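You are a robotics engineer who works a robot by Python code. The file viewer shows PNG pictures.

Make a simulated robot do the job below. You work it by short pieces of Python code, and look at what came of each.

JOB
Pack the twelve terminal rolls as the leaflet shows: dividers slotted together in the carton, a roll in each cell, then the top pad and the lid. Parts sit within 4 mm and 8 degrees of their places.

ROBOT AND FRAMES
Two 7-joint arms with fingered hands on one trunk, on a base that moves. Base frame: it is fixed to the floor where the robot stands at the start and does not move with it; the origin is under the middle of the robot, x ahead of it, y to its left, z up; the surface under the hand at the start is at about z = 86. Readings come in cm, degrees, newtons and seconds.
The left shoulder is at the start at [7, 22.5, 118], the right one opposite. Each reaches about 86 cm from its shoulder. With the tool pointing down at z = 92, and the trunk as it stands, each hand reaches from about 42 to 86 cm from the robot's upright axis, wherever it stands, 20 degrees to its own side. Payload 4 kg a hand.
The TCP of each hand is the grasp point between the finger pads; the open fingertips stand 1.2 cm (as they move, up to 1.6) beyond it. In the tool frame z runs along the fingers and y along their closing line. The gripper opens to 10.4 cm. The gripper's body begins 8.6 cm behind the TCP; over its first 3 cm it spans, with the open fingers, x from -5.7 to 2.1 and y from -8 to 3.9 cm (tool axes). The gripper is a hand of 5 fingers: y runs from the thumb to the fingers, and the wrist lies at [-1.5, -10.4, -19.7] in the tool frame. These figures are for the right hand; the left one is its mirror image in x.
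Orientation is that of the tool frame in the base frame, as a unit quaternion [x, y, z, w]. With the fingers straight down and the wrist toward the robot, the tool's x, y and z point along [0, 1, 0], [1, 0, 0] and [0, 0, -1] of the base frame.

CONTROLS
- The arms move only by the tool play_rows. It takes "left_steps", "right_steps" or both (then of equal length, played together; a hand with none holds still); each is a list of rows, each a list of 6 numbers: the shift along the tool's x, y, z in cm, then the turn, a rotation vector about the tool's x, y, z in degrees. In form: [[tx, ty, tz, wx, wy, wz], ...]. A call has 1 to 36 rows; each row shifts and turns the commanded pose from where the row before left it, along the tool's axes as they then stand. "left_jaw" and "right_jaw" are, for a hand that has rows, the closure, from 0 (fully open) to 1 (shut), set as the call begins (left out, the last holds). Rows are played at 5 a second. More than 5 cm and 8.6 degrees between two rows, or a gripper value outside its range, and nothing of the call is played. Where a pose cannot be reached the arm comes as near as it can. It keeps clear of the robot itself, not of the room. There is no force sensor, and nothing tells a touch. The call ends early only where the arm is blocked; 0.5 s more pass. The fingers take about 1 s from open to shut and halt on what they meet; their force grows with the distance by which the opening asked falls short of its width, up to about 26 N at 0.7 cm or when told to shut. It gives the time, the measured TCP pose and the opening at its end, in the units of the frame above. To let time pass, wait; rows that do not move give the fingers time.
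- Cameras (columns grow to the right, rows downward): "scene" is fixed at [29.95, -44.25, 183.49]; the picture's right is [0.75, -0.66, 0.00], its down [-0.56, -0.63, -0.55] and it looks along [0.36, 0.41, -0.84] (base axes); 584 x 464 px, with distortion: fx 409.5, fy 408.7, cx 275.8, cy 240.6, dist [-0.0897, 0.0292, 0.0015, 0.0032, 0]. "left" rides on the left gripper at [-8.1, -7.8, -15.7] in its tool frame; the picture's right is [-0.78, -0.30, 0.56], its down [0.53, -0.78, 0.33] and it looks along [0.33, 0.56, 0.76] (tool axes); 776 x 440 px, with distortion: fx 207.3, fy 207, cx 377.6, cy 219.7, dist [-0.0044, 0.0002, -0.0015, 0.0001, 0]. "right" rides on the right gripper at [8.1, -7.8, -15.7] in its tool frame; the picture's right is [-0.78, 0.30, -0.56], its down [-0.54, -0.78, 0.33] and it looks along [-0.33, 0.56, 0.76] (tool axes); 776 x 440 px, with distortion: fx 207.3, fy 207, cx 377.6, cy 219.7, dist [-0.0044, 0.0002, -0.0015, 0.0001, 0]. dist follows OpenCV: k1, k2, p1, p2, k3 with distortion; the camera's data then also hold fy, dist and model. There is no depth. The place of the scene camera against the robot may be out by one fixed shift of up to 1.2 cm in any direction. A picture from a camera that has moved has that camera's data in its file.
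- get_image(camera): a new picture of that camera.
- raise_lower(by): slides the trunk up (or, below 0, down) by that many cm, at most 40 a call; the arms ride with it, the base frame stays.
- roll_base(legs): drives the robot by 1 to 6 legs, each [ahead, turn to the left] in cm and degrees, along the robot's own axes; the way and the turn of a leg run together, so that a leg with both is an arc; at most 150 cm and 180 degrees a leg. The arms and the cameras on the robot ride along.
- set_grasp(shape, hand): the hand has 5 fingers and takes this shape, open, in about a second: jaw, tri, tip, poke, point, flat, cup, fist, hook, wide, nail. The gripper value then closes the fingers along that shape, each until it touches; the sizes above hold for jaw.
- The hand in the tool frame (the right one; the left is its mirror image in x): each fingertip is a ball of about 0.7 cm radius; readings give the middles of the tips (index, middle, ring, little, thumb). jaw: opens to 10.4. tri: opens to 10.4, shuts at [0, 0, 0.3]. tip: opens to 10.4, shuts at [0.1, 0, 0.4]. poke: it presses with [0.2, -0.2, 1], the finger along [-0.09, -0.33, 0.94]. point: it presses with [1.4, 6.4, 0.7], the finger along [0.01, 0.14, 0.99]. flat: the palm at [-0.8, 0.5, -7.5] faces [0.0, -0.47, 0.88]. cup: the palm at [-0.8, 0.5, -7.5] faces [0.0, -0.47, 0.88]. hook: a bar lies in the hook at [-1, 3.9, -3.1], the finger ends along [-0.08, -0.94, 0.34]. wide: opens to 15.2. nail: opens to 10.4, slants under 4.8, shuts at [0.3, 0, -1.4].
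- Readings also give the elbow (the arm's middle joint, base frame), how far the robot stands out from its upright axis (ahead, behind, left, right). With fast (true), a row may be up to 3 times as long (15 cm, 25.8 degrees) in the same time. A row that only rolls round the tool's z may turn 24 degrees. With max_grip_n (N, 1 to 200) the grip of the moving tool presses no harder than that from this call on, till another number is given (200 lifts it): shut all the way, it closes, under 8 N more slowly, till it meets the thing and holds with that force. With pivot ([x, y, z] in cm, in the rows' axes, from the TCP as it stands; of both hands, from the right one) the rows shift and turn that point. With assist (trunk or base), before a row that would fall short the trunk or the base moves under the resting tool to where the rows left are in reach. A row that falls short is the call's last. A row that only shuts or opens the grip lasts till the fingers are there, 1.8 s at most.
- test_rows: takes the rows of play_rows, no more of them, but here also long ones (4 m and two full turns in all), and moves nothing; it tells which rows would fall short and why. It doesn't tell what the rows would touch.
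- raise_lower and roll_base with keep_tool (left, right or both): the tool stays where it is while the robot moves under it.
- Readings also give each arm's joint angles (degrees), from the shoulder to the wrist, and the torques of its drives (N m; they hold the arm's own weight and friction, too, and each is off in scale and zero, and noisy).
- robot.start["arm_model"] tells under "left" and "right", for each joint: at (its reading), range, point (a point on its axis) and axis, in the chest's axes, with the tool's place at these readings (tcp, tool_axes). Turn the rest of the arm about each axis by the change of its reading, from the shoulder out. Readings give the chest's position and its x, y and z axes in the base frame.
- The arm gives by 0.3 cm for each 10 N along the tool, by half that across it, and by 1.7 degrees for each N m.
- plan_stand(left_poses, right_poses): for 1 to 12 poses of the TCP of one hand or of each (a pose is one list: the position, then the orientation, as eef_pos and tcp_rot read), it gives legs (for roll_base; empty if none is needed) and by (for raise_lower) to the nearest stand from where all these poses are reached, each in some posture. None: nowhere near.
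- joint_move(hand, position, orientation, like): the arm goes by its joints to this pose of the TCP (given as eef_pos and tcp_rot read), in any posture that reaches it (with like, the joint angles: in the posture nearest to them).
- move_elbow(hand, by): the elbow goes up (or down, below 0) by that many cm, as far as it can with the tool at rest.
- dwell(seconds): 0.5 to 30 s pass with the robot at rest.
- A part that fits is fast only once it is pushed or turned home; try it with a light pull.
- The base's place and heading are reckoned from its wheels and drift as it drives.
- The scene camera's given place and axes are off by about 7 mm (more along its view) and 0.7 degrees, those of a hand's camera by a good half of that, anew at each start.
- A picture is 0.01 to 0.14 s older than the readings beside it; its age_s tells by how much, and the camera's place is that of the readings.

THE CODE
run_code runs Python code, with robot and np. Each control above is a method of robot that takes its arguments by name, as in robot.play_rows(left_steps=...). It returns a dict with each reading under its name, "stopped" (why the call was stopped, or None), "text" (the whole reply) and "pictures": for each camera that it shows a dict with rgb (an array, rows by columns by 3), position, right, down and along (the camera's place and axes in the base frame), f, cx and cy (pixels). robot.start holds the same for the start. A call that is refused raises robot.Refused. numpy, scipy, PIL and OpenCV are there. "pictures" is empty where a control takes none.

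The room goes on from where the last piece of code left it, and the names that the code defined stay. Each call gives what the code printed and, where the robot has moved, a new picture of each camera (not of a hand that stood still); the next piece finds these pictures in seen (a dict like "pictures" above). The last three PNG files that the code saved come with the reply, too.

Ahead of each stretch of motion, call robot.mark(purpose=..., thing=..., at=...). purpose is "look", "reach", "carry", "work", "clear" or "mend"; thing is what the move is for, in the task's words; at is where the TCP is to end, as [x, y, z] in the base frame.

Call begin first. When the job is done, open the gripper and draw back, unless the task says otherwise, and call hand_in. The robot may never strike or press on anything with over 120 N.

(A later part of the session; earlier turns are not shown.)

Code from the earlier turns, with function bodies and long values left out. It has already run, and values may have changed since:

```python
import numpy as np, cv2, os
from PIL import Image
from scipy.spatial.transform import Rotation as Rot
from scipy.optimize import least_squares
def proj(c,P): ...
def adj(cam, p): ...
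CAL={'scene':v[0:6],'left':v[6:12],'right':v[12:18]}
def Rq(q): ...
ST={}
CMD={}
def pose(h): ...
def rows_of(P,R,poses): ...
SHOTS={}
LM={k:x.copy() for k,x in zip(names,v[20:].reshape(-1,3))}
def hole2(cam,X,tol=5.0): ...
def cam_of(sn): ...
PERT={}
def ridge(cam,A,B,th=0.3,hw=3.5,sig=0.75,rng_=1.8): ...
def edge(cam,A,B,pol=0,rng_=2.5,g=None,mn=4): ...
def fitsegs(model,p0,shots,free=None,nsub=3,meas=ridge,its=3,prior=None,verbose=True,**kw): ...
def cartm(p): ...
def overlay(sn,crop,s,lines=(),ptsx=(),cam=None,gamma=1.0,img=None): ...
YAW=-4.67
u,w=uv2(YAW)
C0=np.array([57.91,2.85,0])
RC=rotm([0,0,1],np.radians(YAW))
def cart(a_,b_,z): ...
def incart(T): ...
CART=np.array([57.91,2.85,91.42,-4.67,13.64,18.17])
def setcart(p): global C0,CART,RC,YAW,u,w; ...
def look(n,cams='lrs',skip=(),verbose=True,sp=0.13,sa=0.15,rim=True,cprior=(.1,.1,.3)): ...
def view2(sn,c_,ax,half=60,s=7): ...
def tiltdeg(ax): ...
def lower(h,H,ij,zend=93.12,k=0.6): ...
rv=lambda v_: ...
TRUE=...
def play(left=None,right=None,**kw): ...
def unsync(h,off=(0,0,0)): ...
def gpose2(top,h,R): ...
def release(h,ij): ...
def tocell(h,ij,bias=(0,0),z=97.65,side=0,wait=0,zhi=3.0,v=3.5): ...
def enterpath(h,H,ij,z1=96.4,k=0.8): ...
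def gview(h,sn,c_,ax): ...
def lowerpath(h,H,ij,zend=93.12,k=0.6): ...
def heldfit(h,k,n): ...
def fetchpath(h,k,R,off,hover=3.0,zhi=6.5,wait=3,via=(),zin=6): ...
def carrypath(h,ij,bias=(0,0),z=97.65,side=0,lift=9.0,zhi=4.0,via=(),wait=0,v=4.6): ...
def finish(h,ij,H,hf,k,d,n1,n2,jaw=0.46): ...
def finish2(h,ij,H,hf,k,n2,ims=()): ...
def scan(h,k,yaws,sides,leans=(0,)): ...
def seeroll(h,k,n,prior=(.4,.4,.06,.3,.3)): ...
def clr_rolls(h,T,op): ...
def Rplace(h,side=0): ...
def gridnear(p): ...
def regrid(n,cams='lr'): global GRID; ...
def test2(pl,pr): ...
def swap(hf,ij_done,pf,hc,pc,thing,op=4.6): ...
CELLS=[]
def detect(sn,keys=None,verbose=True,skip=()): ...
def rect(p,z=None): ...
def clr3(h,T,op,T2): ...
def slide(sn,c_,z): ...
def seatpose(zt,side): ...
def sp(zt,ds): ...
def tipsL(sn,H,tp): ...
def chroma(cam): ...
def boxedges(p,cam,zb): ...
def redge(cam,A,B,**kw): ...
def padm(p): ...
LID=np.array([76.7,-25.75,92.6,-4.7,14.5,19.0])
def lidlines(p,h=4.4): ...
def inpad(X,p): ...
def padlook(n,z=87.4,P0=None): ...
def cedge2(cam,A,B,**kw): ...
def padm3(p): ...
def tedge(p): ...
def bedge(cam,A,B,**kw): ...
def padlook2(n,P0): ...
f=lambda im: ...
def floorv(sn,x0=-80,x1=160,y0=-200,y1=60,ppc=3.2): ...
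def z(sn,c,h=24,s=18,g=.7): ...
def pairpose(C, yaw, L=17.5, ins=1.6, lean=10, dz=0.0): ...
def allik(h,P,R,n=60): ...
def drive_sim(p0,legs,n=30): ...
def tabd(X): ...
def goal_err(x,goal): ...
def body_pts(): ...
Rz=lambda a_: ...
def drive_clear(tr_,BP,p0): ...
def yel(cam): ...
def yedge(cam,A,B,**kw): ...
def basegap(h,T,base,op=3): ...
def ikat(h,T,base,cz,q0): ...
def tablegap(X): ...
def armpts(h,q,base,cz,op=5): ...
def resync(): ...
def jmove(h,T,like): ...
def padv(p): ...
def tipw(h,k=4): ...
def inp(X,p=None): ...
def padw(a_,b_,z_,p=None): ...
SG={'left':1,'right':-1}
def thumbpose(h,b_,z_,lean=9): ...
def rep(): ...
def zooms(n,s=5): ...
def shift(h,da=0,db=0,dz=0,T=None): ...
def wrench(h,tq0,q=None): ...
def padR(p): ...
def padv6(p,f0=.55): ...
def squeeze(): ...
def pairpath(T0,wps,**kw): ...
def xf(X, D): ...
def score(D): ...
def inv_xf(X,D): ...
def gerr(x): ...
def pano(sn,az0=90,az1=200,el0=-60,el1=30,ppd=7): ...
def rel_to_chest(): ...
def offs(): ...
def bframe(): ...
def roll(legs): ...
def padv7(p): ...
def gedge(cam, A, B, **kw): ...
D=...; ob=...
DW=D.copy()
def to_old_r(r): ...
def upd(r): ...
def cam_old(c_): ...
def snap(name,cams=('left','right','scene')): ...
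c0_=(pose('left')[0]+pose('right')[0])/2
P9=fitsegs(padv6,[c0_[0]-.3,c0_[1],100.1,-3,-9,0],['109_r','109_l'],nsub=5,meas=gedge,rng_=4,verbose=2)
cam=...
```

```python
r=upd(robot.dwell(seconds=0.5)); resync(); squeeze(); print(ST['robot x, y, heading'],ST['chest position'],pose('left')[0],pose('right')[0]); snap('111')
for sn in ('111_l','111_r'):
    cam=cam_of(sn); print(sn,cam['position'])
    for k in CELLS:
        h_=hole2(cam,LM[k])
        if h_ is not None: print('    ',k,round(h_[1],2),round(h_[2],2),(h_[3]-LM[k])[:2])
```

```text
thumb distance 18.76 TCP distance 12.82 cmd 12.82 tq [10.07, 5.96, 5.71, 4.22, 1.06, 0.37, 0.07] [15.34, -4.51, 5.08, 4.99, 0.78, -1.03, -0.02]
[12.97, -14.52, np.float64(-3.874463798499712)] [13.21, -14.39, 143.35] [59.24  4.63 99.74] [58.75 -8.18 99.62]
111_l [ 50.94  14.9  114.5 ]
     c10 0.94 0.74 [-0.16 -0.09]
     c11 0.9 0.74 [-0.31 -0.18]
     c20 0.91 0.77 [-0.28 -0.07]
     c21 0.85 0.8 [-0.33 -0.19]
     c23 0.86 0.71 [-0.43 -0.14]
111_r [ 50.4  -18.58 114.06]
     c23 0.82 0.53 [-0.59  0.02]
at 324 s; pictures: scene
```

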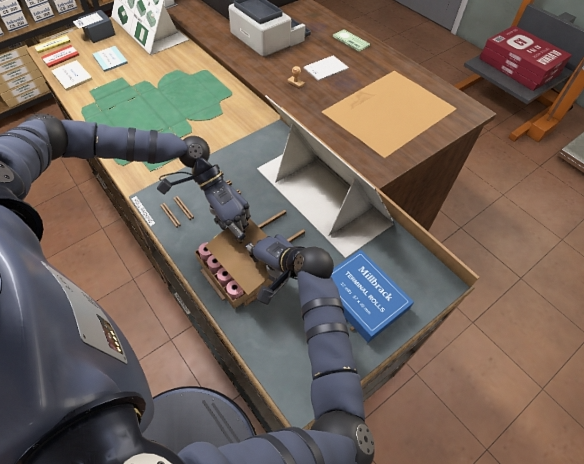

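```python
def cam_w(sn,dD,pe):
    c_=adj(SHOTS[sn],CAL[SHOTS[sn]['name']]+pe)
    if sn[-1]!='s':
        c_['position']=inv_xf(c_['position'],dD)[0]
        for k in('right','down','along'): c_[k]=Rz(-dD[2])@c_[k]
    return c_
def bundle(sns,model,p0,pprior,meas,cores=(),rim=(),dprior=(.5,.5,.7),sp=.12,sa=.2,nsub=5,rngs=(4,2,1.5),extra=None,verbose=1):
    hs=[s for s in sns if s[-1]!='s']; p0=np.array(p0,float); x=np.zeros(3+len(p0)+6*len(hs))
    def un(x):
        pe={s:x[3+len(p0)+6*i:9+len(p0)+6*i] for i,s in enumerate(hs)}
        return {s:cam_w(s,x[:3],pe.get(s,np.zeros(6))) for s in sns},p0+x[3:3+len(p0)],pe
    for rg in rngs:
        cams,p,_=un(x); pts=[];ms=[]
        for s in sns:
            for k in cores.get(s[-1],[]) if cores else []:
                h_=hole2(cams[s],LM[k])
                if h_ is not None: pts.append((s,LM[k],h_[0],k))
            segs=[('m',i,sg,meas) for i,sg in enumerate(model(p)) if len(sg)<3 or s[-1] in sg[2]]+[('r',i,sg,ridge) for i,sg in enumerate(rim) if s[-1] in sg[2]]+[('x',i,sg,sg[3]) for i,sg in enumerate(extra or []) if s[-1] in sg[2]]
            for ty,i,sg,f_ in segs:
                A,B=np.array(sg[0]),np.array(sg[1]); f_=sg[3] if len(sg)>3 else f_
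                for k in range(nsub):
                    m=f_(cams[s],A+(B-A)*k/nsub,A+(B-A)*(k+1)/nsub,rng_=rg if s[-1]!='s' else min(rg,2))
                    if m is not None: ms.append((s,ty,i,(k+.5)/nsub,m[1],m[2]))
        def res(x,split=False):
            cams,p,pe=un(x); G={'m':model(p),'r':rim,'x':extra}
            r1=[(proj(cams[s],X)[0]-uv) for s,X,uv,k in pts]
            r2=[(proj(cams[s],np.array(G[ty][i][0])*(1-f_)+np.array(G[ty][i][1])*f_)[0]-uv)@n for s,ty,i,f_,uv,n in ms]
            if split: return r1,r2
            return np.r_[x[:3]/dprior,x[3:3+len(p0)]/pprior,(x[3+len(p0):].reshape(-1,6)/[sp,sp,sp,sa,sa,sa]).ravel(),np.ravel(r1)/.2,np.array(r2)/.25]
        sol=least_squares(res,x,loss='cauchy',f_scale=2); x=sol.x
    cams,p,pe=un(x); r1,r2=res(x,True); sd=np.sqrt(np.diag(np.linalg.pinv(sol.jac.T@sol.jac)))
    print('dD',x[:3],'p',p,'sd',sd[3:3+len(p0)],{s:v.round(2).tolist() for s,v in pe.items()},'n',len(r1),len(r2),'med',np.median(np.abs(r2)).round(2))
    if verbose>1:
        print('  cores',[(q_[0],q_[3],e_.round(1).tolist()) for q_,e_ in zip(pts,r1)])
        for s in sns: print('  ',s,[(m[1]+str(m[2]),float(round(e_,1))) for m,e_ in zip(ms,r2) if m[0]==s])
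    return x[:3],p,cams
def rimseg(a0,b0,a1,b1,who): return (cart(a0,b0,CART[2]),cart(a1,b1,CART[2]),who)
W_,L_=CART[4]/2,CART[5]/2
rim=[rimseg(-W_,-8,-W_,8,'ls'),rimseg(-5.8,L_,5.8,L_,'l'),rimseg(-6,-L_,-3.5,-L_,'r'),rimseg(-W_,-8.6,-W_,-7.5,'r'),rimseg(-6,-L_,0,-L_,'s')]
dD,P9,cams=bundle(['111_l','111_r','111_s'],padv6,[58.7,-1.5,100.3,-2.5,-10,0],[1,1,1,3,5,2],gedge,cores={'l':['c10','c11','c20','c21','c00'],'s':['c20','c21']},rim=rim,verbose=2)
Image.fromarray(np.hstack([overlay('111_l',(330,120,550,380),4,lines=[list(s_) for s_ in padv6(P9)+cartm(CART)],ptsx=[LM[k] for k in CELLS],cam=cams['111_l']),overlay('111_r',(240,100,460,360),4,lines=[list(s_) for s_ in padv6(P9)+cartm(CART)],ptsx=[LM[k] for k in CELLS],cam=cams['111_r'])])).save('ov111.png')
```

```text
dD [-0.35 -0.02 -0.94] p [ 58.84  -1.36 100.51  -1.42 -11.95   0.91] sd [0.03 0.03 0.05 0.15 0.42 0.34] {'111_l': [0.21, 0.1, 0.14, 0.03, -0.02, 0.7], '111_r': [-0.0, 0.04, 0.03, 0.36, 0.03, -0.05]} n 6 66 med 0.14
  cores [('111_l', 'c10', [0.6, -0.6]), ('111_l', 'c11', [-0.3, 0.2]), ('111_l', 'c20', [-0.2, -0.2]), ('111_l', 'c21', [0.1, 0.5]), ('111_s', 'c20', [0.2, -0.2]), ('111_s', 'c21', [-0.1, -0.1])]
   111_l [('m0', -0.4), ('m0', 0.0), ('m0', 0.1), ('m0', 0.0), ('m0', -0.0), ('m1', -0.1), ('m1', -0.4), ('m1', -0.4), ('m1', 0.4), ('m1', 0.0), ('m2', 0.3), ('m2', -0.1), ('m2', -0.3), ('m2', 0.1), ('m2', -0.0), ('r0', -0.0), ('r0', 0.1), ('r0', -0.0), ('r0', 0.1), ('r0', -0.0), ('r1', 0.2), ('r1', -0.2), ('r1', 0.2), ('r1', -0.2), ('r1', -0.1)]
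   111_r [('m0', -0.3), ('m0', 0.1), ('m0', -0.1), ('m0', 0.1), ('m0', 0.0), ('m1', 0.1), ('m1', 0.2), ('m1', -0.0), ('m1', -0.3), ('m1', -0.1), ('m2', 0.2), ('m2', 0.0), ('m2', -0.0), ('m2', -0.4), ('m2', 0.0), ('r2', -0.3), ('r3', -0.1), ('r3', -0.1), ('r3', 0.0), ('r3', -0.0), ('r3', 0.2)]
   111_s [('m0', -0.1), ('m0', 0.2), ('m0', 0.2), ('m0', 0.0), ('m0', 0.0), ('m1', 0.5), ('m1', 0.2), ('m1', -0.2), ('m1', 0.6), ('m1', 0.2), ('m2', -1.4), ('m2', -0.9), ('m2', 0.3), ('m2', 0.5), ('m2', -0.8), ('r0', 0.2), ('r0', -0.0), ('r0', 0.1), ('r0', 0.8), ('r0', 0.6)]
at 324 s; pictures: ov111.png
```

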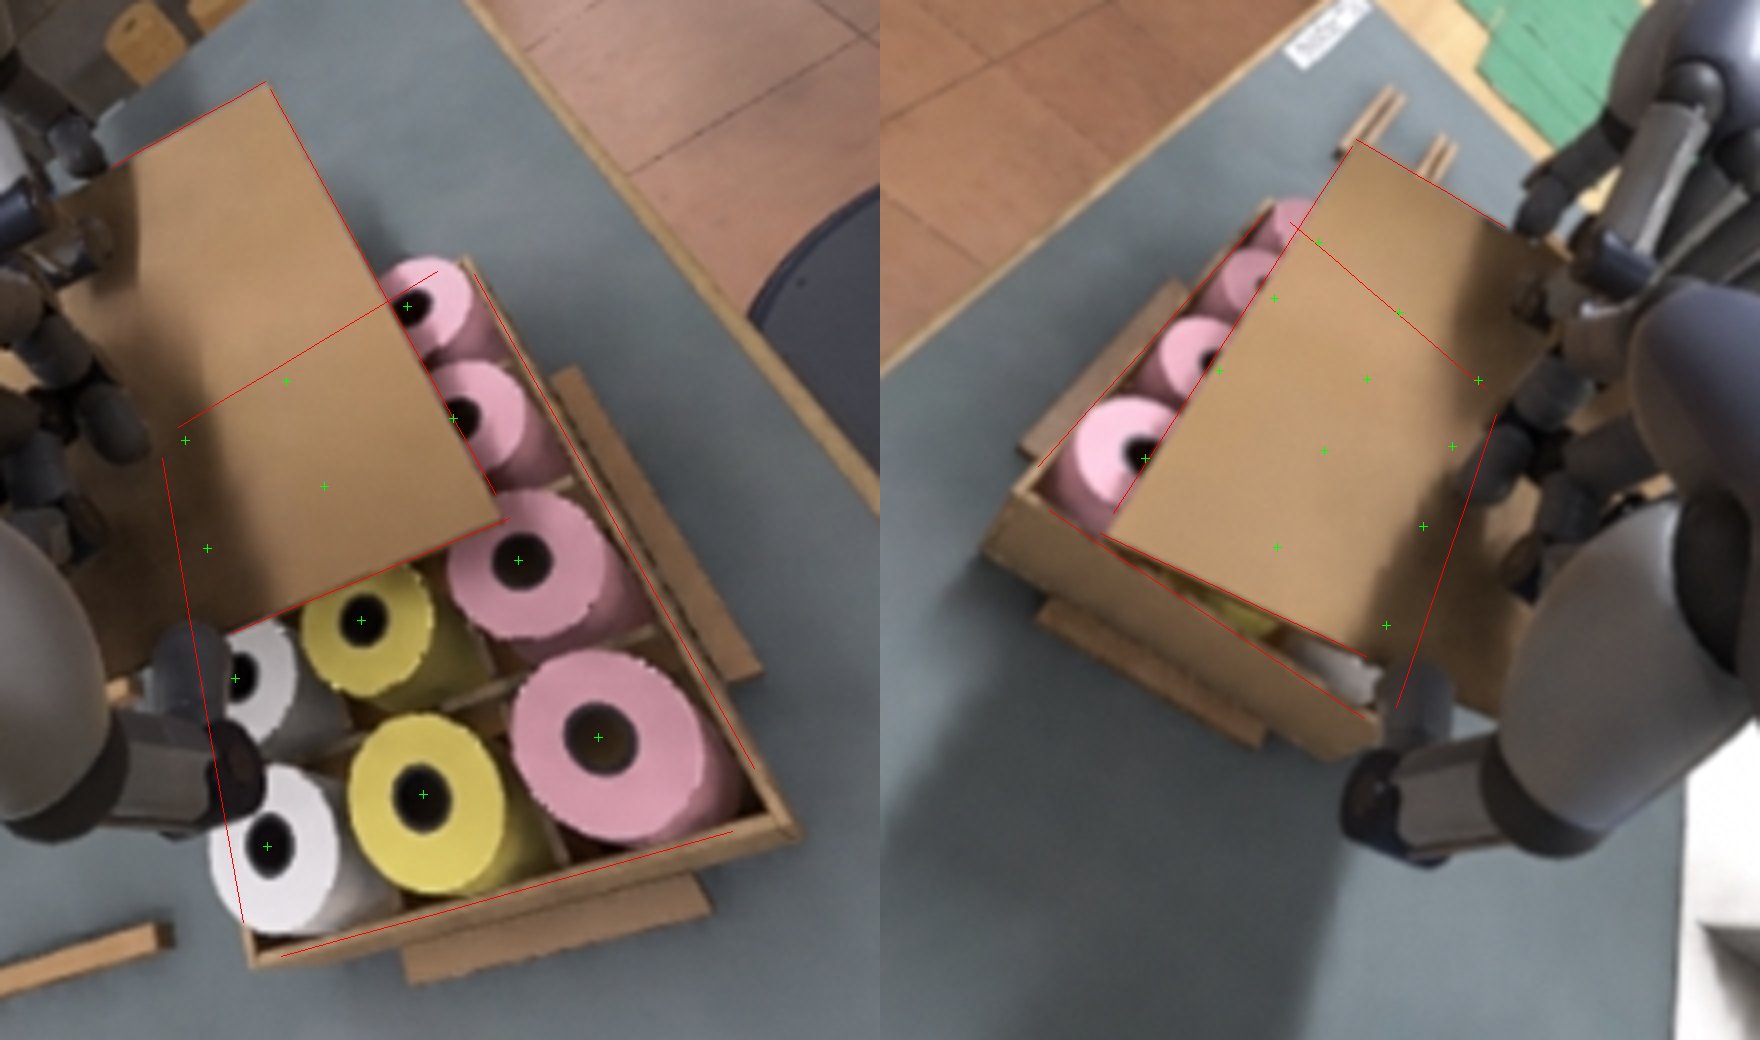

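```python
def apply_dD(dD):
    global DW
    full=DW.copy(); DW=np.array(dD,float); upd(dict(ST))
    for h in SG:
        CMD[h]=(inv_xf(CMD[h][0],dD)[0],Rz(-dD[2])@CMD[h][1]); TRUE[h]=CMD[h]
    DW=np.r_[full[:2]+(Rz(full[2])@[dD[0],dD[1],0])[:2],full[2]+dD[2]]; print('DW',DW)
apply_dD(dD); resync(); print(ST['robot x, y, heading'],pose('left')[0],pose('right')[0])
ax=CMD['left'][0]-CMD['right'][0]; ax/=np.linalg.norm(ax)
T0=(P9[:3].copy(),Rz(P9[3])@rv([0.5,0,0]))
pl_,pr_=pairpath(T0,[(cart(0,0,96.6),RC,0.6,1.8),(cart(0,0,95.5),RC,0,0.8)],acc=0.15)
pl_=[(P-ax*0.25,R) for P,R in pl_]; pr_=[(P+ax*0.25,R) for P,R in pr_]
print(len(pl_),test2(pl_,pr_)[:30],rows_of(*CMD['left'],pl_)[0])
robot.mark(purpose='carry',thing='top pad',at=[float(v) for v in xf(cart(0,0,93.5),DW)[0]])
play(left=pl_,right=pr_); squeeze(); print(ST['left_fingertips'][4],ST['right_fingertips'][4]); snap('112')
rim=[rimseg(-W_,-8,-W_,8,'ls'),rimseg(-6.3,L_,-2.5,L_,'l'),rimseg(-6.3,-L_,-2.5,-L_,'r'),rimseg(-W_,-8.6,-W_,-7.5,'r'),rimseg(-6,-L_,-2,-L_,'s')]
dD,P10,cams=bundle(['112_l','112_r','112_s'],padv6,np.r_[cart(0,0,95.4),YAW,-12,0],[1,1,1,3,5,2],gedge,rim=rim,dprior=(.05,.05,.1),verbose=2)
def ovs(n,cams,lines,pts=(),s=4):
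    Image.fromarray(np.hstack([overlay(n+'_l',(320,100,540,360),s,lines=[list(s_[:2]) for s_ in lines],ptsx=pts,cam=cams[n+'_l']),overlay(n+'_r',(230,90,450,350),s,lines=[list(s_[:2]) for s_ in lines],ptsx=pts,cam=cams[n+'_r'])])).save('ov%s.png'%n)
ovs('112',cams,padv6(P10)+cartm(CART)); print(incart(P10[:3]))
```

```text
DW [ 1.86  0.31 -1.57]
[13.61, -15.23, np.float64(-2.93289495525205)] [59.57  4.68 99.74] [59.29 -8.13 99.62]
6 every row is in reach
left fin [-0.08960636401950281, -0.5140538231369908, 0.5645500798781853, -0.07798128100277146, -0.08583725123245314, 0.5257056787418874]
left t 326.1 P [58.87  8.75 94.89] dP [-0.16  0.14  0.21] dR [0.26 0.2  0.43] w 4.23 q [32.4, 54.0, -59.7, 78.3, 114.6, -58.5, -94.3] cz 143.33
right t 326.1 P [58.02 -3.78 94.84] dP [ 0.   -0.12  0.17] dR [0.06 0.33 0.02] w 4.26 q [39.3, 8.1, -71.2, 73.3, -111.0, 45.8, 137.0] cz 143.33
thumb distance 18.62 TCP distance 12.56 cmd 12.32 tq [9.83, 5.68, 4.99, 4.63, 1.26, 0.04, 0.09] [14.27, -7.28, 4.48, 5.52, 0.84, -1.36, -0.09]
[-0.08, -2.78, -1.5] [0.11, -2.92, -1.38]
dD [ 0.01 -0.02  0.13] p [ 58.07   2.68  95.46  -4.82 -12.67  -0.22] sd [0.02 0.02 0.05 0.13 0.39 0.28] {'112_l': [0.07, -0.01, -0.08, 0.14, 0.13, 0.17], '112_r': [-0.01, -0.0, 0.18, -0.3, -0.06, 0.15]} n 0 64 med 0.1
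  cores []
   112_l [('m0', -0.1), ('m0', -0.0), ('m0', 0.0), ('m0', 0.0), ('m0', 0.0), ('m1', -0.2), ('m1', 0.1), ('m1', -0.0), ('m1', -0.1), ('m1', 0.1), ('m2', -0.0), ('m2', 0.3), ('m2', -0.8), ('m2', 0.5), ('m2', -0.3), ('r0', -0.1), ('r0', -0.0), ('r0', 0.0), ('r0', 0.1), ('r0', 0.0), ('r1', -0.3), ('r1', 0.0), ('r1', 0.1), ('r1', 0.6), ('r1', -0.3)]
   112_r [('m0', 0.0), ('m0', -1.2), ('m0', -1.1), ('m0', 0.5), ('m0', 0.2), ('m1', 0.0), ('m1', 0.1), ('m1', 0.5), ('m1', 0.1), ('m1', -0.4), ('m2', 0.2), ('m2', -0.1), ('m2', 0.6), ('m2', -0.4), ('m2', 0.0), ('r3', -0.1), ('r3', -0.1), ('r3', -0.0), ('r3', -0.0), ('r3', 0.0)]
   112_s [('m0', -0.1), ('m0', 0.0), ('m0', -1.5), ('m0', -0.2), ('m1', -0.3), ('m1', 0.1), ('m1', -0.1), ('m1', 0.2), ('m1', -0.2), ('m2', -0.0), ('m2', -0.0), ('m2', -0.1), ('m2', -0.1), ('m2', -0.2), ('r0', 0.1), ('r0', -0.1), ('r0', 0.0), ('r0', 0.2), ('r0', 0.3)]
Traceback (most recent call last):
  File "code182", line 19, in <module>
    ovs('112',cams,padv6(P10)+cartm(CART)); print(incart(P10[:3]))
                                                  ~~~~~~^^^^^^^^^
  File "code26", line 5, in incart
    def incart(T): return np.r_[(T[0]-C0)@RC,np.degrees(Rot.from_matrix(RC.T@T[1]).as_rotvec())]
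                                                                        ~~~~^~~~~
ValueError: matmul: Input operand 1 does not have enough dimensions (has 0, gufunc core with signature (n?,k),(k,m?)->(n?,m?) requires 1)
at 326 s; pictures: scene, right, left, ov112.png
```

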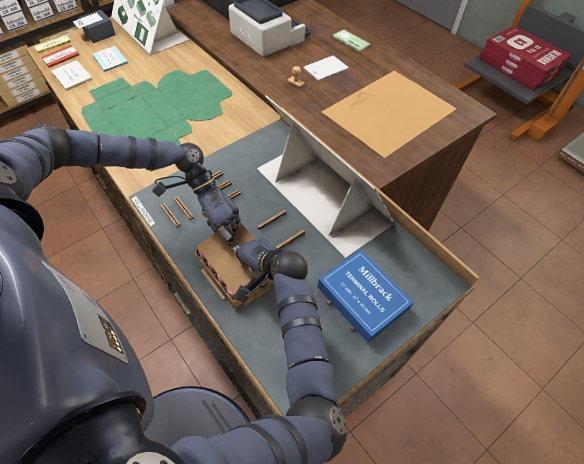

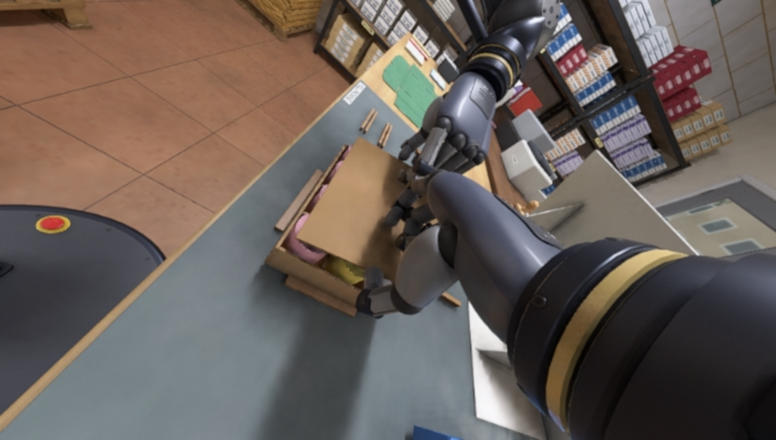

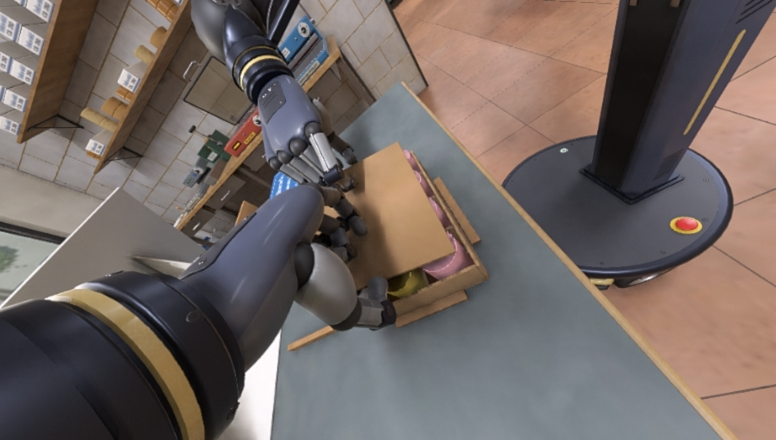

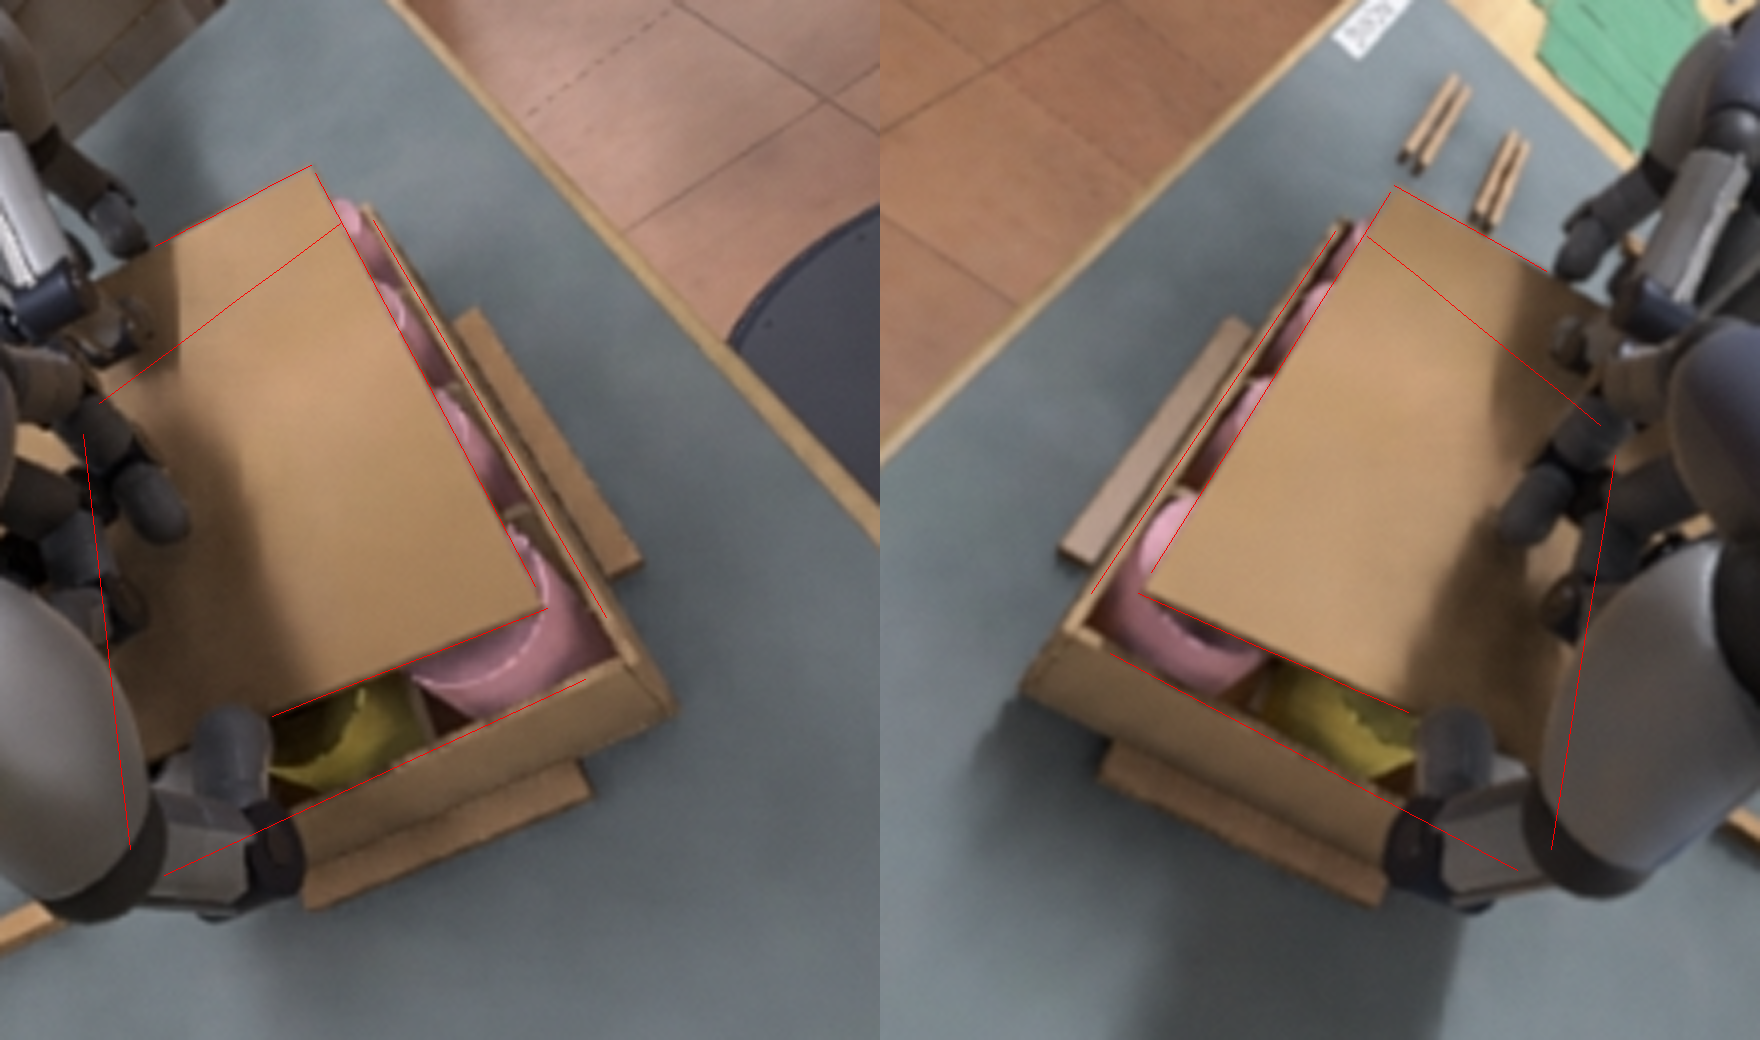

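```python
dv=cart(0,0,93.45)-P10[:3]; print(dv)
fr=[(.45,.2),(.85,.42),(1,.62),(1,.8),(1,.93),(1,1)]
mv=lambda h:[(CMD[h][0]+dv*[a_,a_,b_],CMD[h][1]) for a_,b_ in fr]
play(left=mv('left'),right=mv('right')); squeeze(); print(ST['left_fingertips'][4],ST['right_fingertips'][4]); snap('113')
rim=[rimseg(-W_,-8,-W_,8,'lrs'),rimseg(-6.3,L_,-1.5,L_,'l'),rimseg(-6.3,-L_,-1.5,-L_,'r'),rimseg(-6,-L_,-2,-L_,'s')]
dD,P11,cams=bundle(['113_l','113_r','113_s'],padv6,np.r_[cart(0,0,93.45),YAW,0,0],[1,1,1,3,5,2],gedge,rim=rim,dprior=(.05,.05,.1),rngs=(3,2,1.5),verbose=2)
ovs('113',cams,padv6(P11)+cartm(CART)); print((P11[:3]-C0)@RC)
```

```text
[-0.11  0.21 -2.01]
left t 327.5 P [58.84  8.9  92.71] dP [-0.07  0.07  0.04] dR [0.26 0.2  0.43] w 4.23 q [31.2, 51.9, -59.5, 74.6, 114.6, -58.5, -97.2] cz 143.32
right t 327.5 P [57.9  -3.64 92.84] dP [-0.01 -0.19  0.18] dR [-0.06  0.1   0.11] w 4.26 q [38.1, 6.7, -71.3, 69.3, -110.0, 44.0, 133.4] cz 143.32
thumb distance 18.7 TCP distance 12.58 cmd 12.32 tq [10.14, 5.77, 4.93, 4.26, 1.29, -0.12, -0.01] [14.24, -7.14, 4.26, 5.96, 0.87, -1.29, -0.02]
[-0.1, -2.87, -1.3] [0.11, -2.92, -1.38]
dD [ 0.02 -0.01  0.2 ] p [58.02  2.93 93.49 -4.77 -0.55 -0.45] sd [0.01 0.02 0.05 0.15 0.4  0.25] {'113_l': [0.06, -0.09, -0.02, 0.19, 0.04, 0.14], '113_r': [-0.04, -0.05, 0.07, -0.24, -0.01, 0.36]} n 0 66 med 0.14
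  cores []
   113_l [('m0', -0.1), ('m0', -0.0), ('m0', -0.0), ('m0', 0.0), ('m0', 0.1), ('m1', -0.1), ('m1', 0.4), ('m1', -0.2), ('m1', 0.0), ('m1', -0.3), ('m2', 0.1), ('m2', -0.2), ('m2', 0.1), ('m2', 0.9), ('m2', -0.4), ('r0', -0.1), ('r0', -0.0), ('r0', 0.0), ('r0', 0.1), ('r0', 0.3), ('r1', -0.3), ('r1', 0.2), ('r1', 0.7), ('r1', -0.2)]
   113_r [('m0', 0.1), ('m0', -0.7), ('m0', -0.9), ('m0', 0.7), ('m0', 0.1), ('m1', -0.2), ('m1', 0.3), ('m1', -0.1), ('m1', 0.7), ('m1', 0.1), ('m2', 0.3), ('m2', -0.1), ('m2', 0.1), ('m2', -0.3), ('m2', 0.1), ('r0', 0.0), ('r0', -0.1), ('r0', -0.2), ('r0', -0.0), ('r0', -0.1)]
   113_s [('m0', -0.3), ('m0', -0.0), ('m0', -0.2), ('m0', -0.3), ('m0', 0.4), ('m1', 0.7), ('m1', 0.1), ('m1', -0.2), ('m1', 0.0), ('m1', -0.0), ('m2', -0.1), ('m2', -0.0), ('m2', -0.1), ('m2', -0.1), ('m2', -0.1), ('r0', 0.1), ('r0', -0.1), ('r0', 0.1), ('r0', 0.2), ('r0', 0.3), ('r3', 1.2), ('r3', 1.2)]
[ 0.06  0.04 93.49]
at 328 s; pictures: scene, right, left, ov113.png
```

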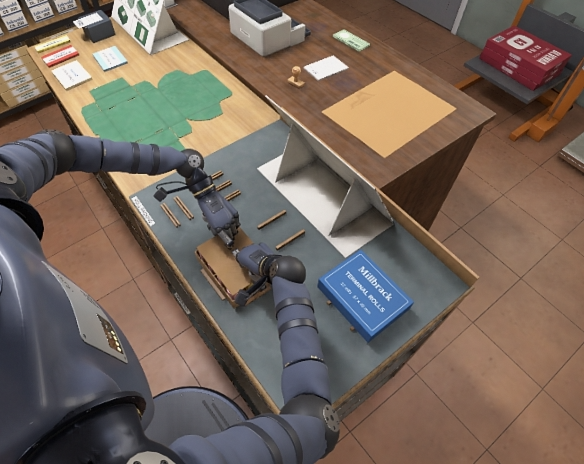

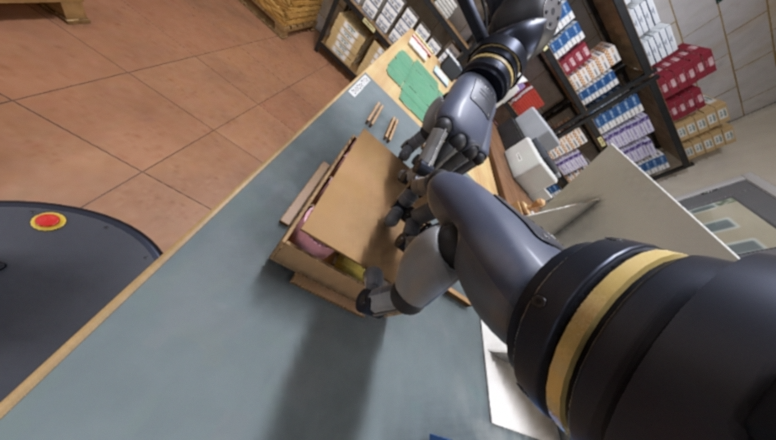

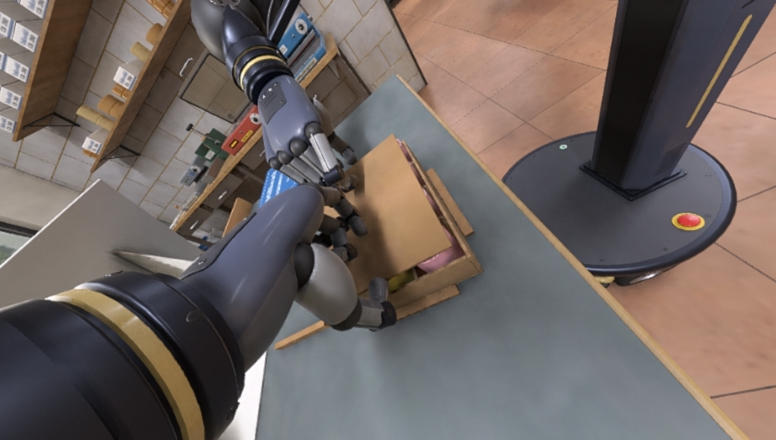

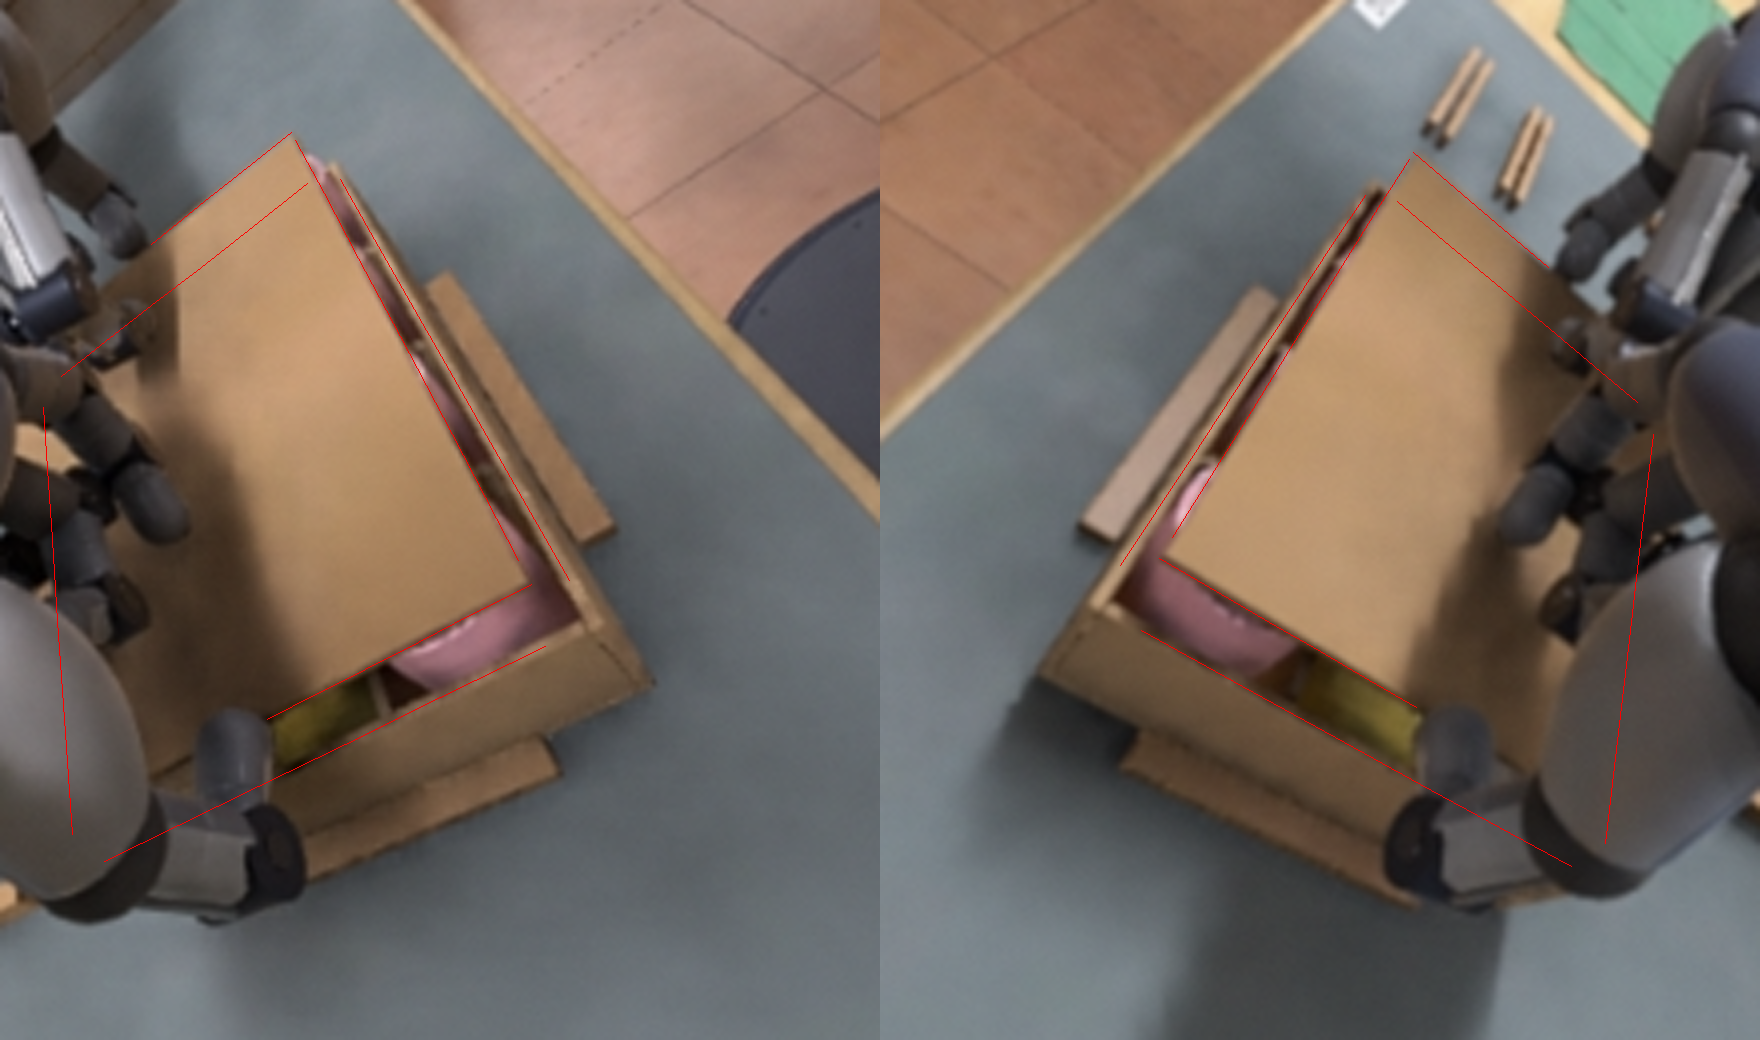

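```python
robot.mark(purpose='clear',thing='top pad',at=[float(v) for v in xf(cart(0,0,99.5),DW)[0]])
st=[(.2,0),(.4,0),(.65,0),(1.0,0),(1.5,.3),(2.1,1.5),(2.6,3.5),(2.9,5.5),(3.0,6.7)]
mv=lambda h:[(CMD[h][0]+w*SG[h]*o_+[0,0,z_],CMD[h][1]) for o_,z_ in st]
play(left=mv('left'),right=mv('right')); snap('114')
for h in SG: print(h,pose(h)[0]-CMD[h][0])
def padall(p):
    R=padR(p); C=[np.array(p[:3])+R@np.array([sa*6.46,sb*8.75,0]) for sa,sb in ((1,1),(1,-1),(-1,-1),(-1,1))]; return [(C[i]*.97+C[(i+1)%4]*.03,C[i]*.03+C[(i+1)%4]*.97) for i in range(4)]
dD,P12,cams=bundle(['114_l','114_r','114_s'],padv6,np.r_[cart(0,0,93.42),YAW,0,0],[1,1,.1,3,.5,.5],gedge,rim=rim,dprior=(.05,.05,.1),rngs=(3,2,1.5),verbose=1)
ovs('114',cams,padall(P12)+cartm(CART)); print((P12[:3]-C0)@RC); print(LID)
```

```text
left t 329.8 P [59.24 11.71 99.43] dP [ 0.08 -0.1   0.06] dR [ 0.26 -0.04  0.34] w 4.22 q [34.0, 60.2, -57.7, 82.7, 117.2, -62.4, -92.9] cz 143.32
right t 329.8 P [57.65 -6.61 99.55] dP [-0.01 -0.17  0.19] dR [ 0.05 -0.02  0.11] w 4.32 q [40.9, 14.5, -69.3, 85.1, -112.2, 50.7, 143.4] cz 143.32
left [ 0.08 -0.1   0.06]
right [-0.01 -0.17  0.19]
dD [ 0.01 -0.01  0.31] p [57.99  2.88 93.42 -4.67 -0.47 -0.04] sd [0.02 0.02 0.05 0.2  0.41 0.24] {'114_l': [0.03, 0.05, -0.1, 0.15, 0.15, 0.18], '114_r': [-0.0, 0.02, -0.04, -0.06, 0.03, 0.12]} n 0 64 med 0.09
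[ 0.03 -0.01 93.42]
[ 76.7  -25.75  92.6   -4.7   14.5   19.  ]
at 330 s; pictures: scene, right, left, ov114.png
```

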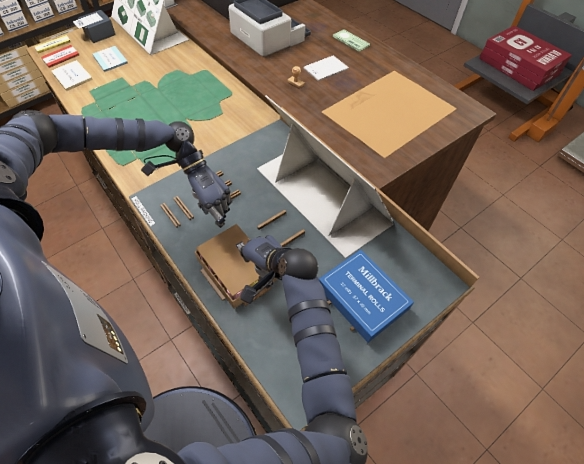

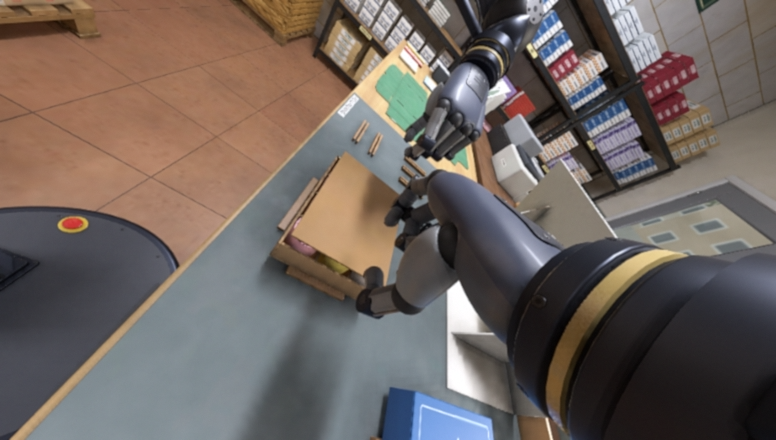

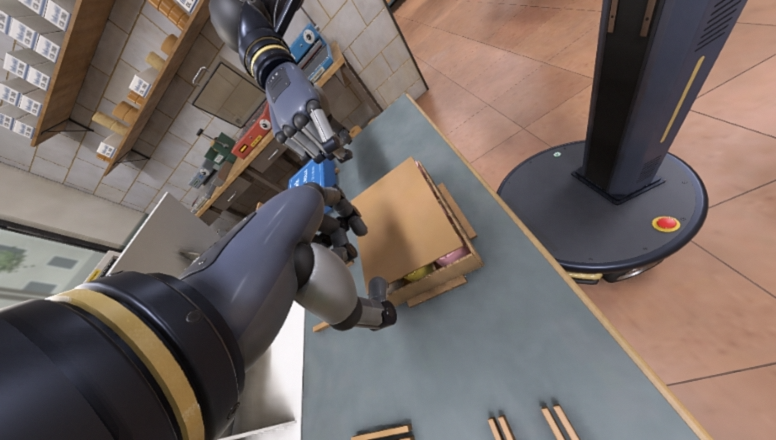

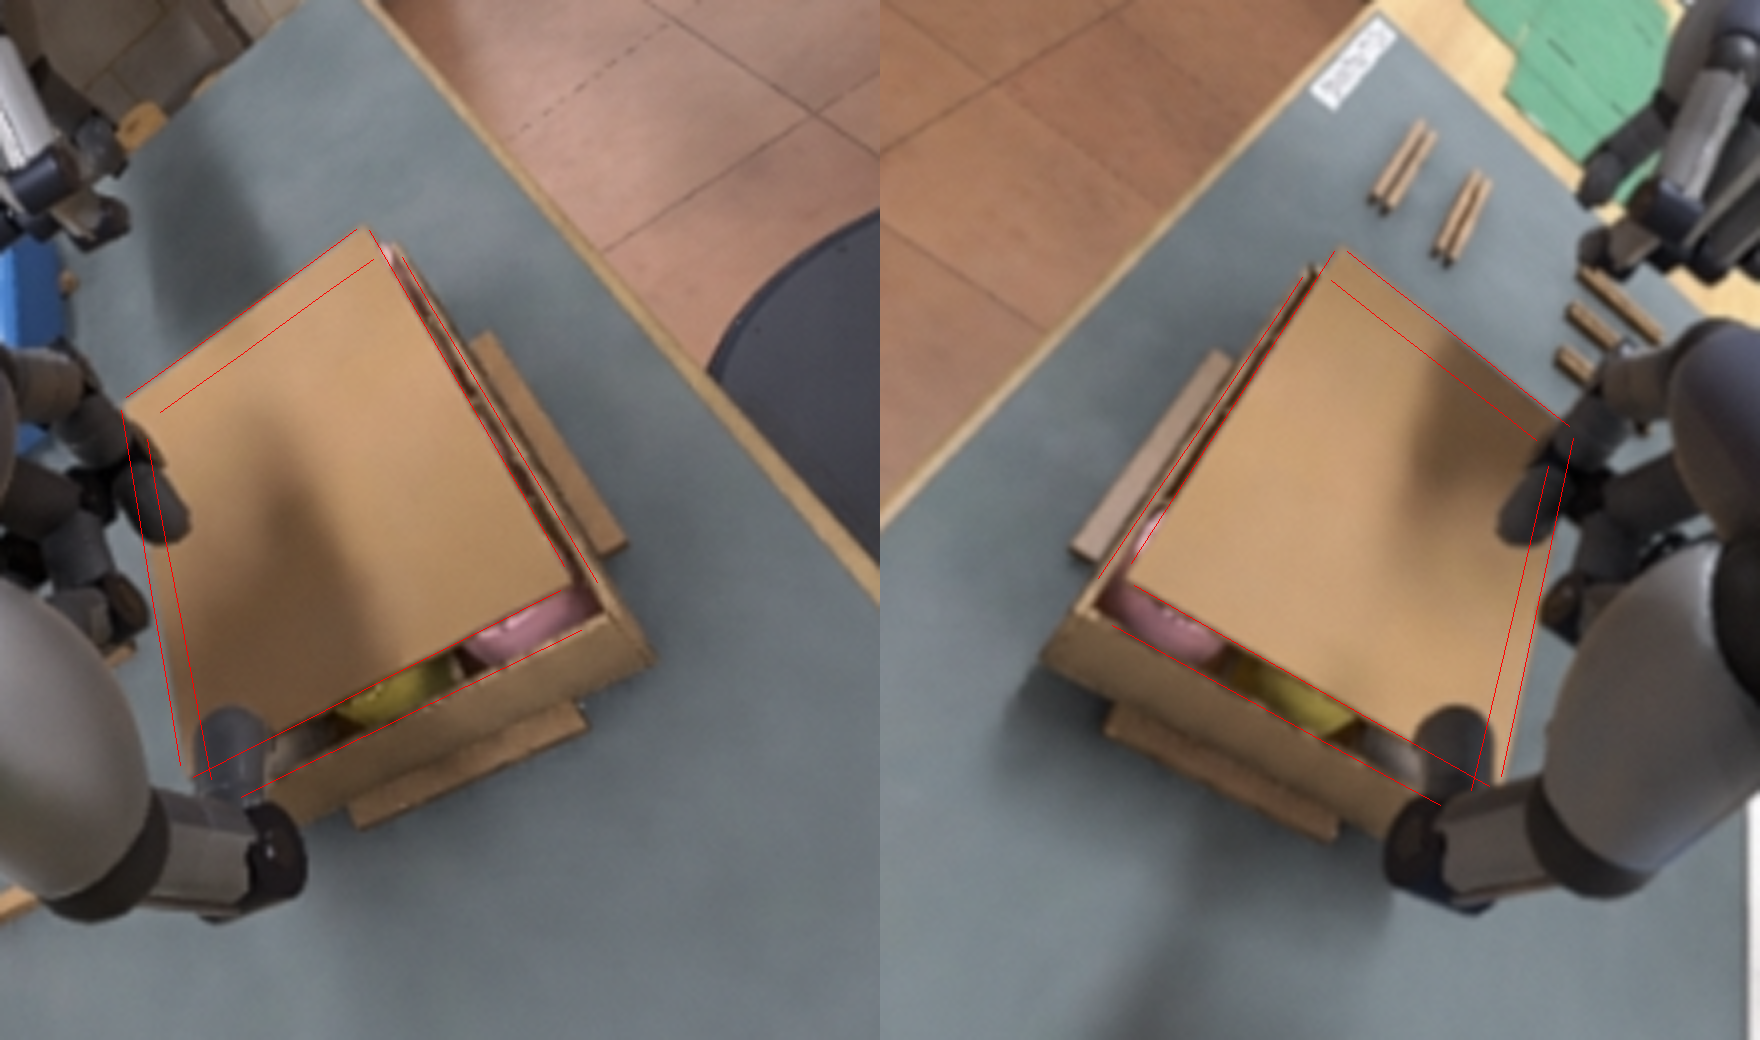

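```python
BC={}
def bedge(cam,A,B,**kw):
    k=id(cam['rgb'])
    if k not in BC:
        a_=cam['rgb'].astype(np.float32); BC[k]=(a_[...,2]-a_[...,0])
    return edge(cam,A,B,g=BC[k],mn=10,**kw)
def lidbox(p):
    # p: x,y,ztop,yaw,pitch,roll,W,L,H
    R=padR(p); return {(sa,sb,sz):np.array(p[:3])+R@np.array([sa*p[6]/2,sb*p[7]/2,-p[8]*(sz<0)]) for sa in(1,-1) for sb in(1,-1) for sz in(1,-1)},R
def silh(p,cp):
    V,R=lidbox(p); c_=np.array(p[:3])-R[:,2]*p[8]/2; q_=R.T@(cp-c_); hf=np.array([p[6],p[7],p[8]])/2; out=[]
    front=lambda ax,s_:q_[ax]*s_>hf[ax]
    for ax in range(3):
        o1,o2=[i for i in range(3) if i!=ax]
        for s1 in(1,-1):
            for s2 in(1,-1):
                if front(o1,s1)!=front(o2,s2):
                    k0=[0,0,0];k0[o1]=s1;k0[o2]=s2;k1=list(k0);k0[ax]=1;k1[ax]=-1; out.append((tuple(k0),tuple(k1)))
    return out
def fitlid(p0,cams,free,prior=None,rngs=(4,2.5,1.5),verbose=1,pert=(.12,.2)):
    p=np.array(p0,float); sns=list(cams); x=np.r_[p[free],np.zeros(6*len(sns))]; nf=len(free)
    cm=lambda x:{s:adj(cams[s],x[nf+6*i:nf+6*i+6]*(0.15 if s[-1]=='s' else 1)) for i,s in enumerate(sns)}
    for rg in rngs:
        p[free]=x[:nf]; V,_=lidbox(p); ms=[]; C=cm(x)
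        for s in sns:
            for k0,k1 in silh(p,C[s]['position']):
                n_=2 if k0[2]!=k1[2] else 6
                for k in range(n_):
                    f0,f1=.04+.92*k/n_,.04+.92*(k+1)/n_; m=bedge(C[s],V[k0]+(V[k1]-V[k0])*f0,V[k0]+(V[k1]-V[k0])*f1,rng_=rg)
                    if m is not None: ms.append((s,k0,k1,(f0+f1)/2,m[1],m[2]))
        def res(x):
            pp=p.copy(); pp[free]=x[:nf]; V,_=lidbox(pp); C=cm(x)
            r=[(proj(C[s],V[k0]+(V[k1]-V[k0])*f_)[0]-uv)@n/.25 for s,k0,k1,f_,uv,n in ms]
            return np.r_[r,(x[:nf]-np.array(p0)[free])/(np.array(prior)[free] if prior is not None else 10),(x[nf:].reshape(-1,6)/np.repeat(pert,3)).ravel()]
        sol=least_squares(res,x,loss='cauchy',f_scale=1.5); x=sol.x
    p[free]=x[:nf]; r=res(x)[:len(ms)]*.25; sd=np.sqrt(np.diag(np.linalg.pinv(sol.jac.T@sol.jac)))[:nf]
    if verbose: print('lid',p,'sd',sd,'n',len(ms),'med',np.median(abs(r)).round(2))
    if verbose>1:
        for i,s in enumerate(sns): e_=[abs(v) for v,m in zip(r,ms) if m[0]==s]; print('   ',s,len(e_),np.round(np.median(e_),2) if e_ else '',x[nf+6*i:nf+6*i+6])
    return p,cm(x)
def lidl(p):
    V,_=lidbox(p); return [[V[k],V[tuple(-v if i==ax else v for i,v in enumerate(k))]] for k in V for ax in range(3) if k[ax]==1]
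L0_=np.array([76.7,-25.75,92.6,-4.7,0,0,14.6,19.2,4.4])
vis=[]
for sn in SHOTS:
    if sn[-1]=='s' or not sn.split('_')[0].isdigit() or not(2<=int(sn.split('_')[0])<=96): continue
    c_=cam_of(sn); V=np.array(list(lidbox(L0_)[0].values()))
    if ((V-c_['position'])@c_['along']).min()<4: continue
    uv=proj(c_,V)
    if uv[:,0].min()>5 and uv[:,0].max()<770 and uv[:,1].min()>5 and uv[:,1].max()<435:
        m_=np.zeros((440,776),np.uint8); cv2.fillConvexPoly(m_,cv2.convexHull(uv.astype(np.int32)),1); a_=c_['rgb'].astype(int); fr_=((a_[...,2]-a_[...,0])[m_>0]>35).mean()
        if fr_>.8: vis.append((int(m_.sum()),sn,round(fr_,2),c_['position'].round().tolist()))
print(sorted(vis,reverse=True)[:25])
```

```text
[(14367, '89_r', np.float64(0.91), [49.0, -15.0, 104.0]), (14171, '90_r', np.float64(0.88), [49.0, -15.0, 104.0]), (13191, '3_l', np.float64(0.88), [91.0, 14.0, 132.0]), (12158, '80_r', np.float64(0.89), [50.0, -15.0, 108.0]), (12136, '79_r', np.float64(0.9), [50.0, -15.0, 108.0]), (12113, '81_r', np.float64(0.89), [50.0, -15.0, 108.0]), (12098, '83_r', np.float64(0.91), [50.0, -15.0, 108.0]), (12092, '82_r', np.float64(0.91), [50.0, -15.0, 108.0]), (12092, '77_r', np.float64(0.89), [50.0, -15.0, 108.0]), (12061, '76_r', np.float64(0.91), [50.0, -15.0, 108.0]), (12054, '78_r', np.float64(0.91), [50.0, -15.0, 108.0]), (12047, '84_r', np.float64(0.91), [50.0, -15.0, 108.0]), (12010, '85_r', np.float64(0.85), [49.0, -15.0, 108.0]), (8279, '42_l', np.float64(0.98), [52.0, 5.0, 112.0]), (7974, '41_l', np.float64(0.98), [51.0, 5.0, 113.0]), (6581, '71_l', np.float64(0.97), [42.0, 1.0, 108.0]), (6578, '58_l', np.float64(0.95), [47.0, 10.0, 112.0]), (6360, '57_l', np.float64(0.96), [47.0, 10.0, 113.0]), (6279, '63_l', np.float64(0.82), [54.0, 7.0, 115.0]), (6186, '78_l',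 np.float64(0.95), [42.0, 6.0, 108.0]), (5865, '70_l', np.float64(0.97), [42.0, 1.0, 112.0]), (5749, '69_l', np.float64(0.98), [42.0, 1.0, 113.0]), (5644, '76_l', np.float64(0.97), [42.0, 6.0, 113.0]), (5641, '77_l', np.float64(0.96), [42.0, 6.0, 112.0]), (5358, '84_l', np.float64(0.96), [50.0, 16.0, 111.0])]
at 330 s; pictures: none, as the robot has not moved
```

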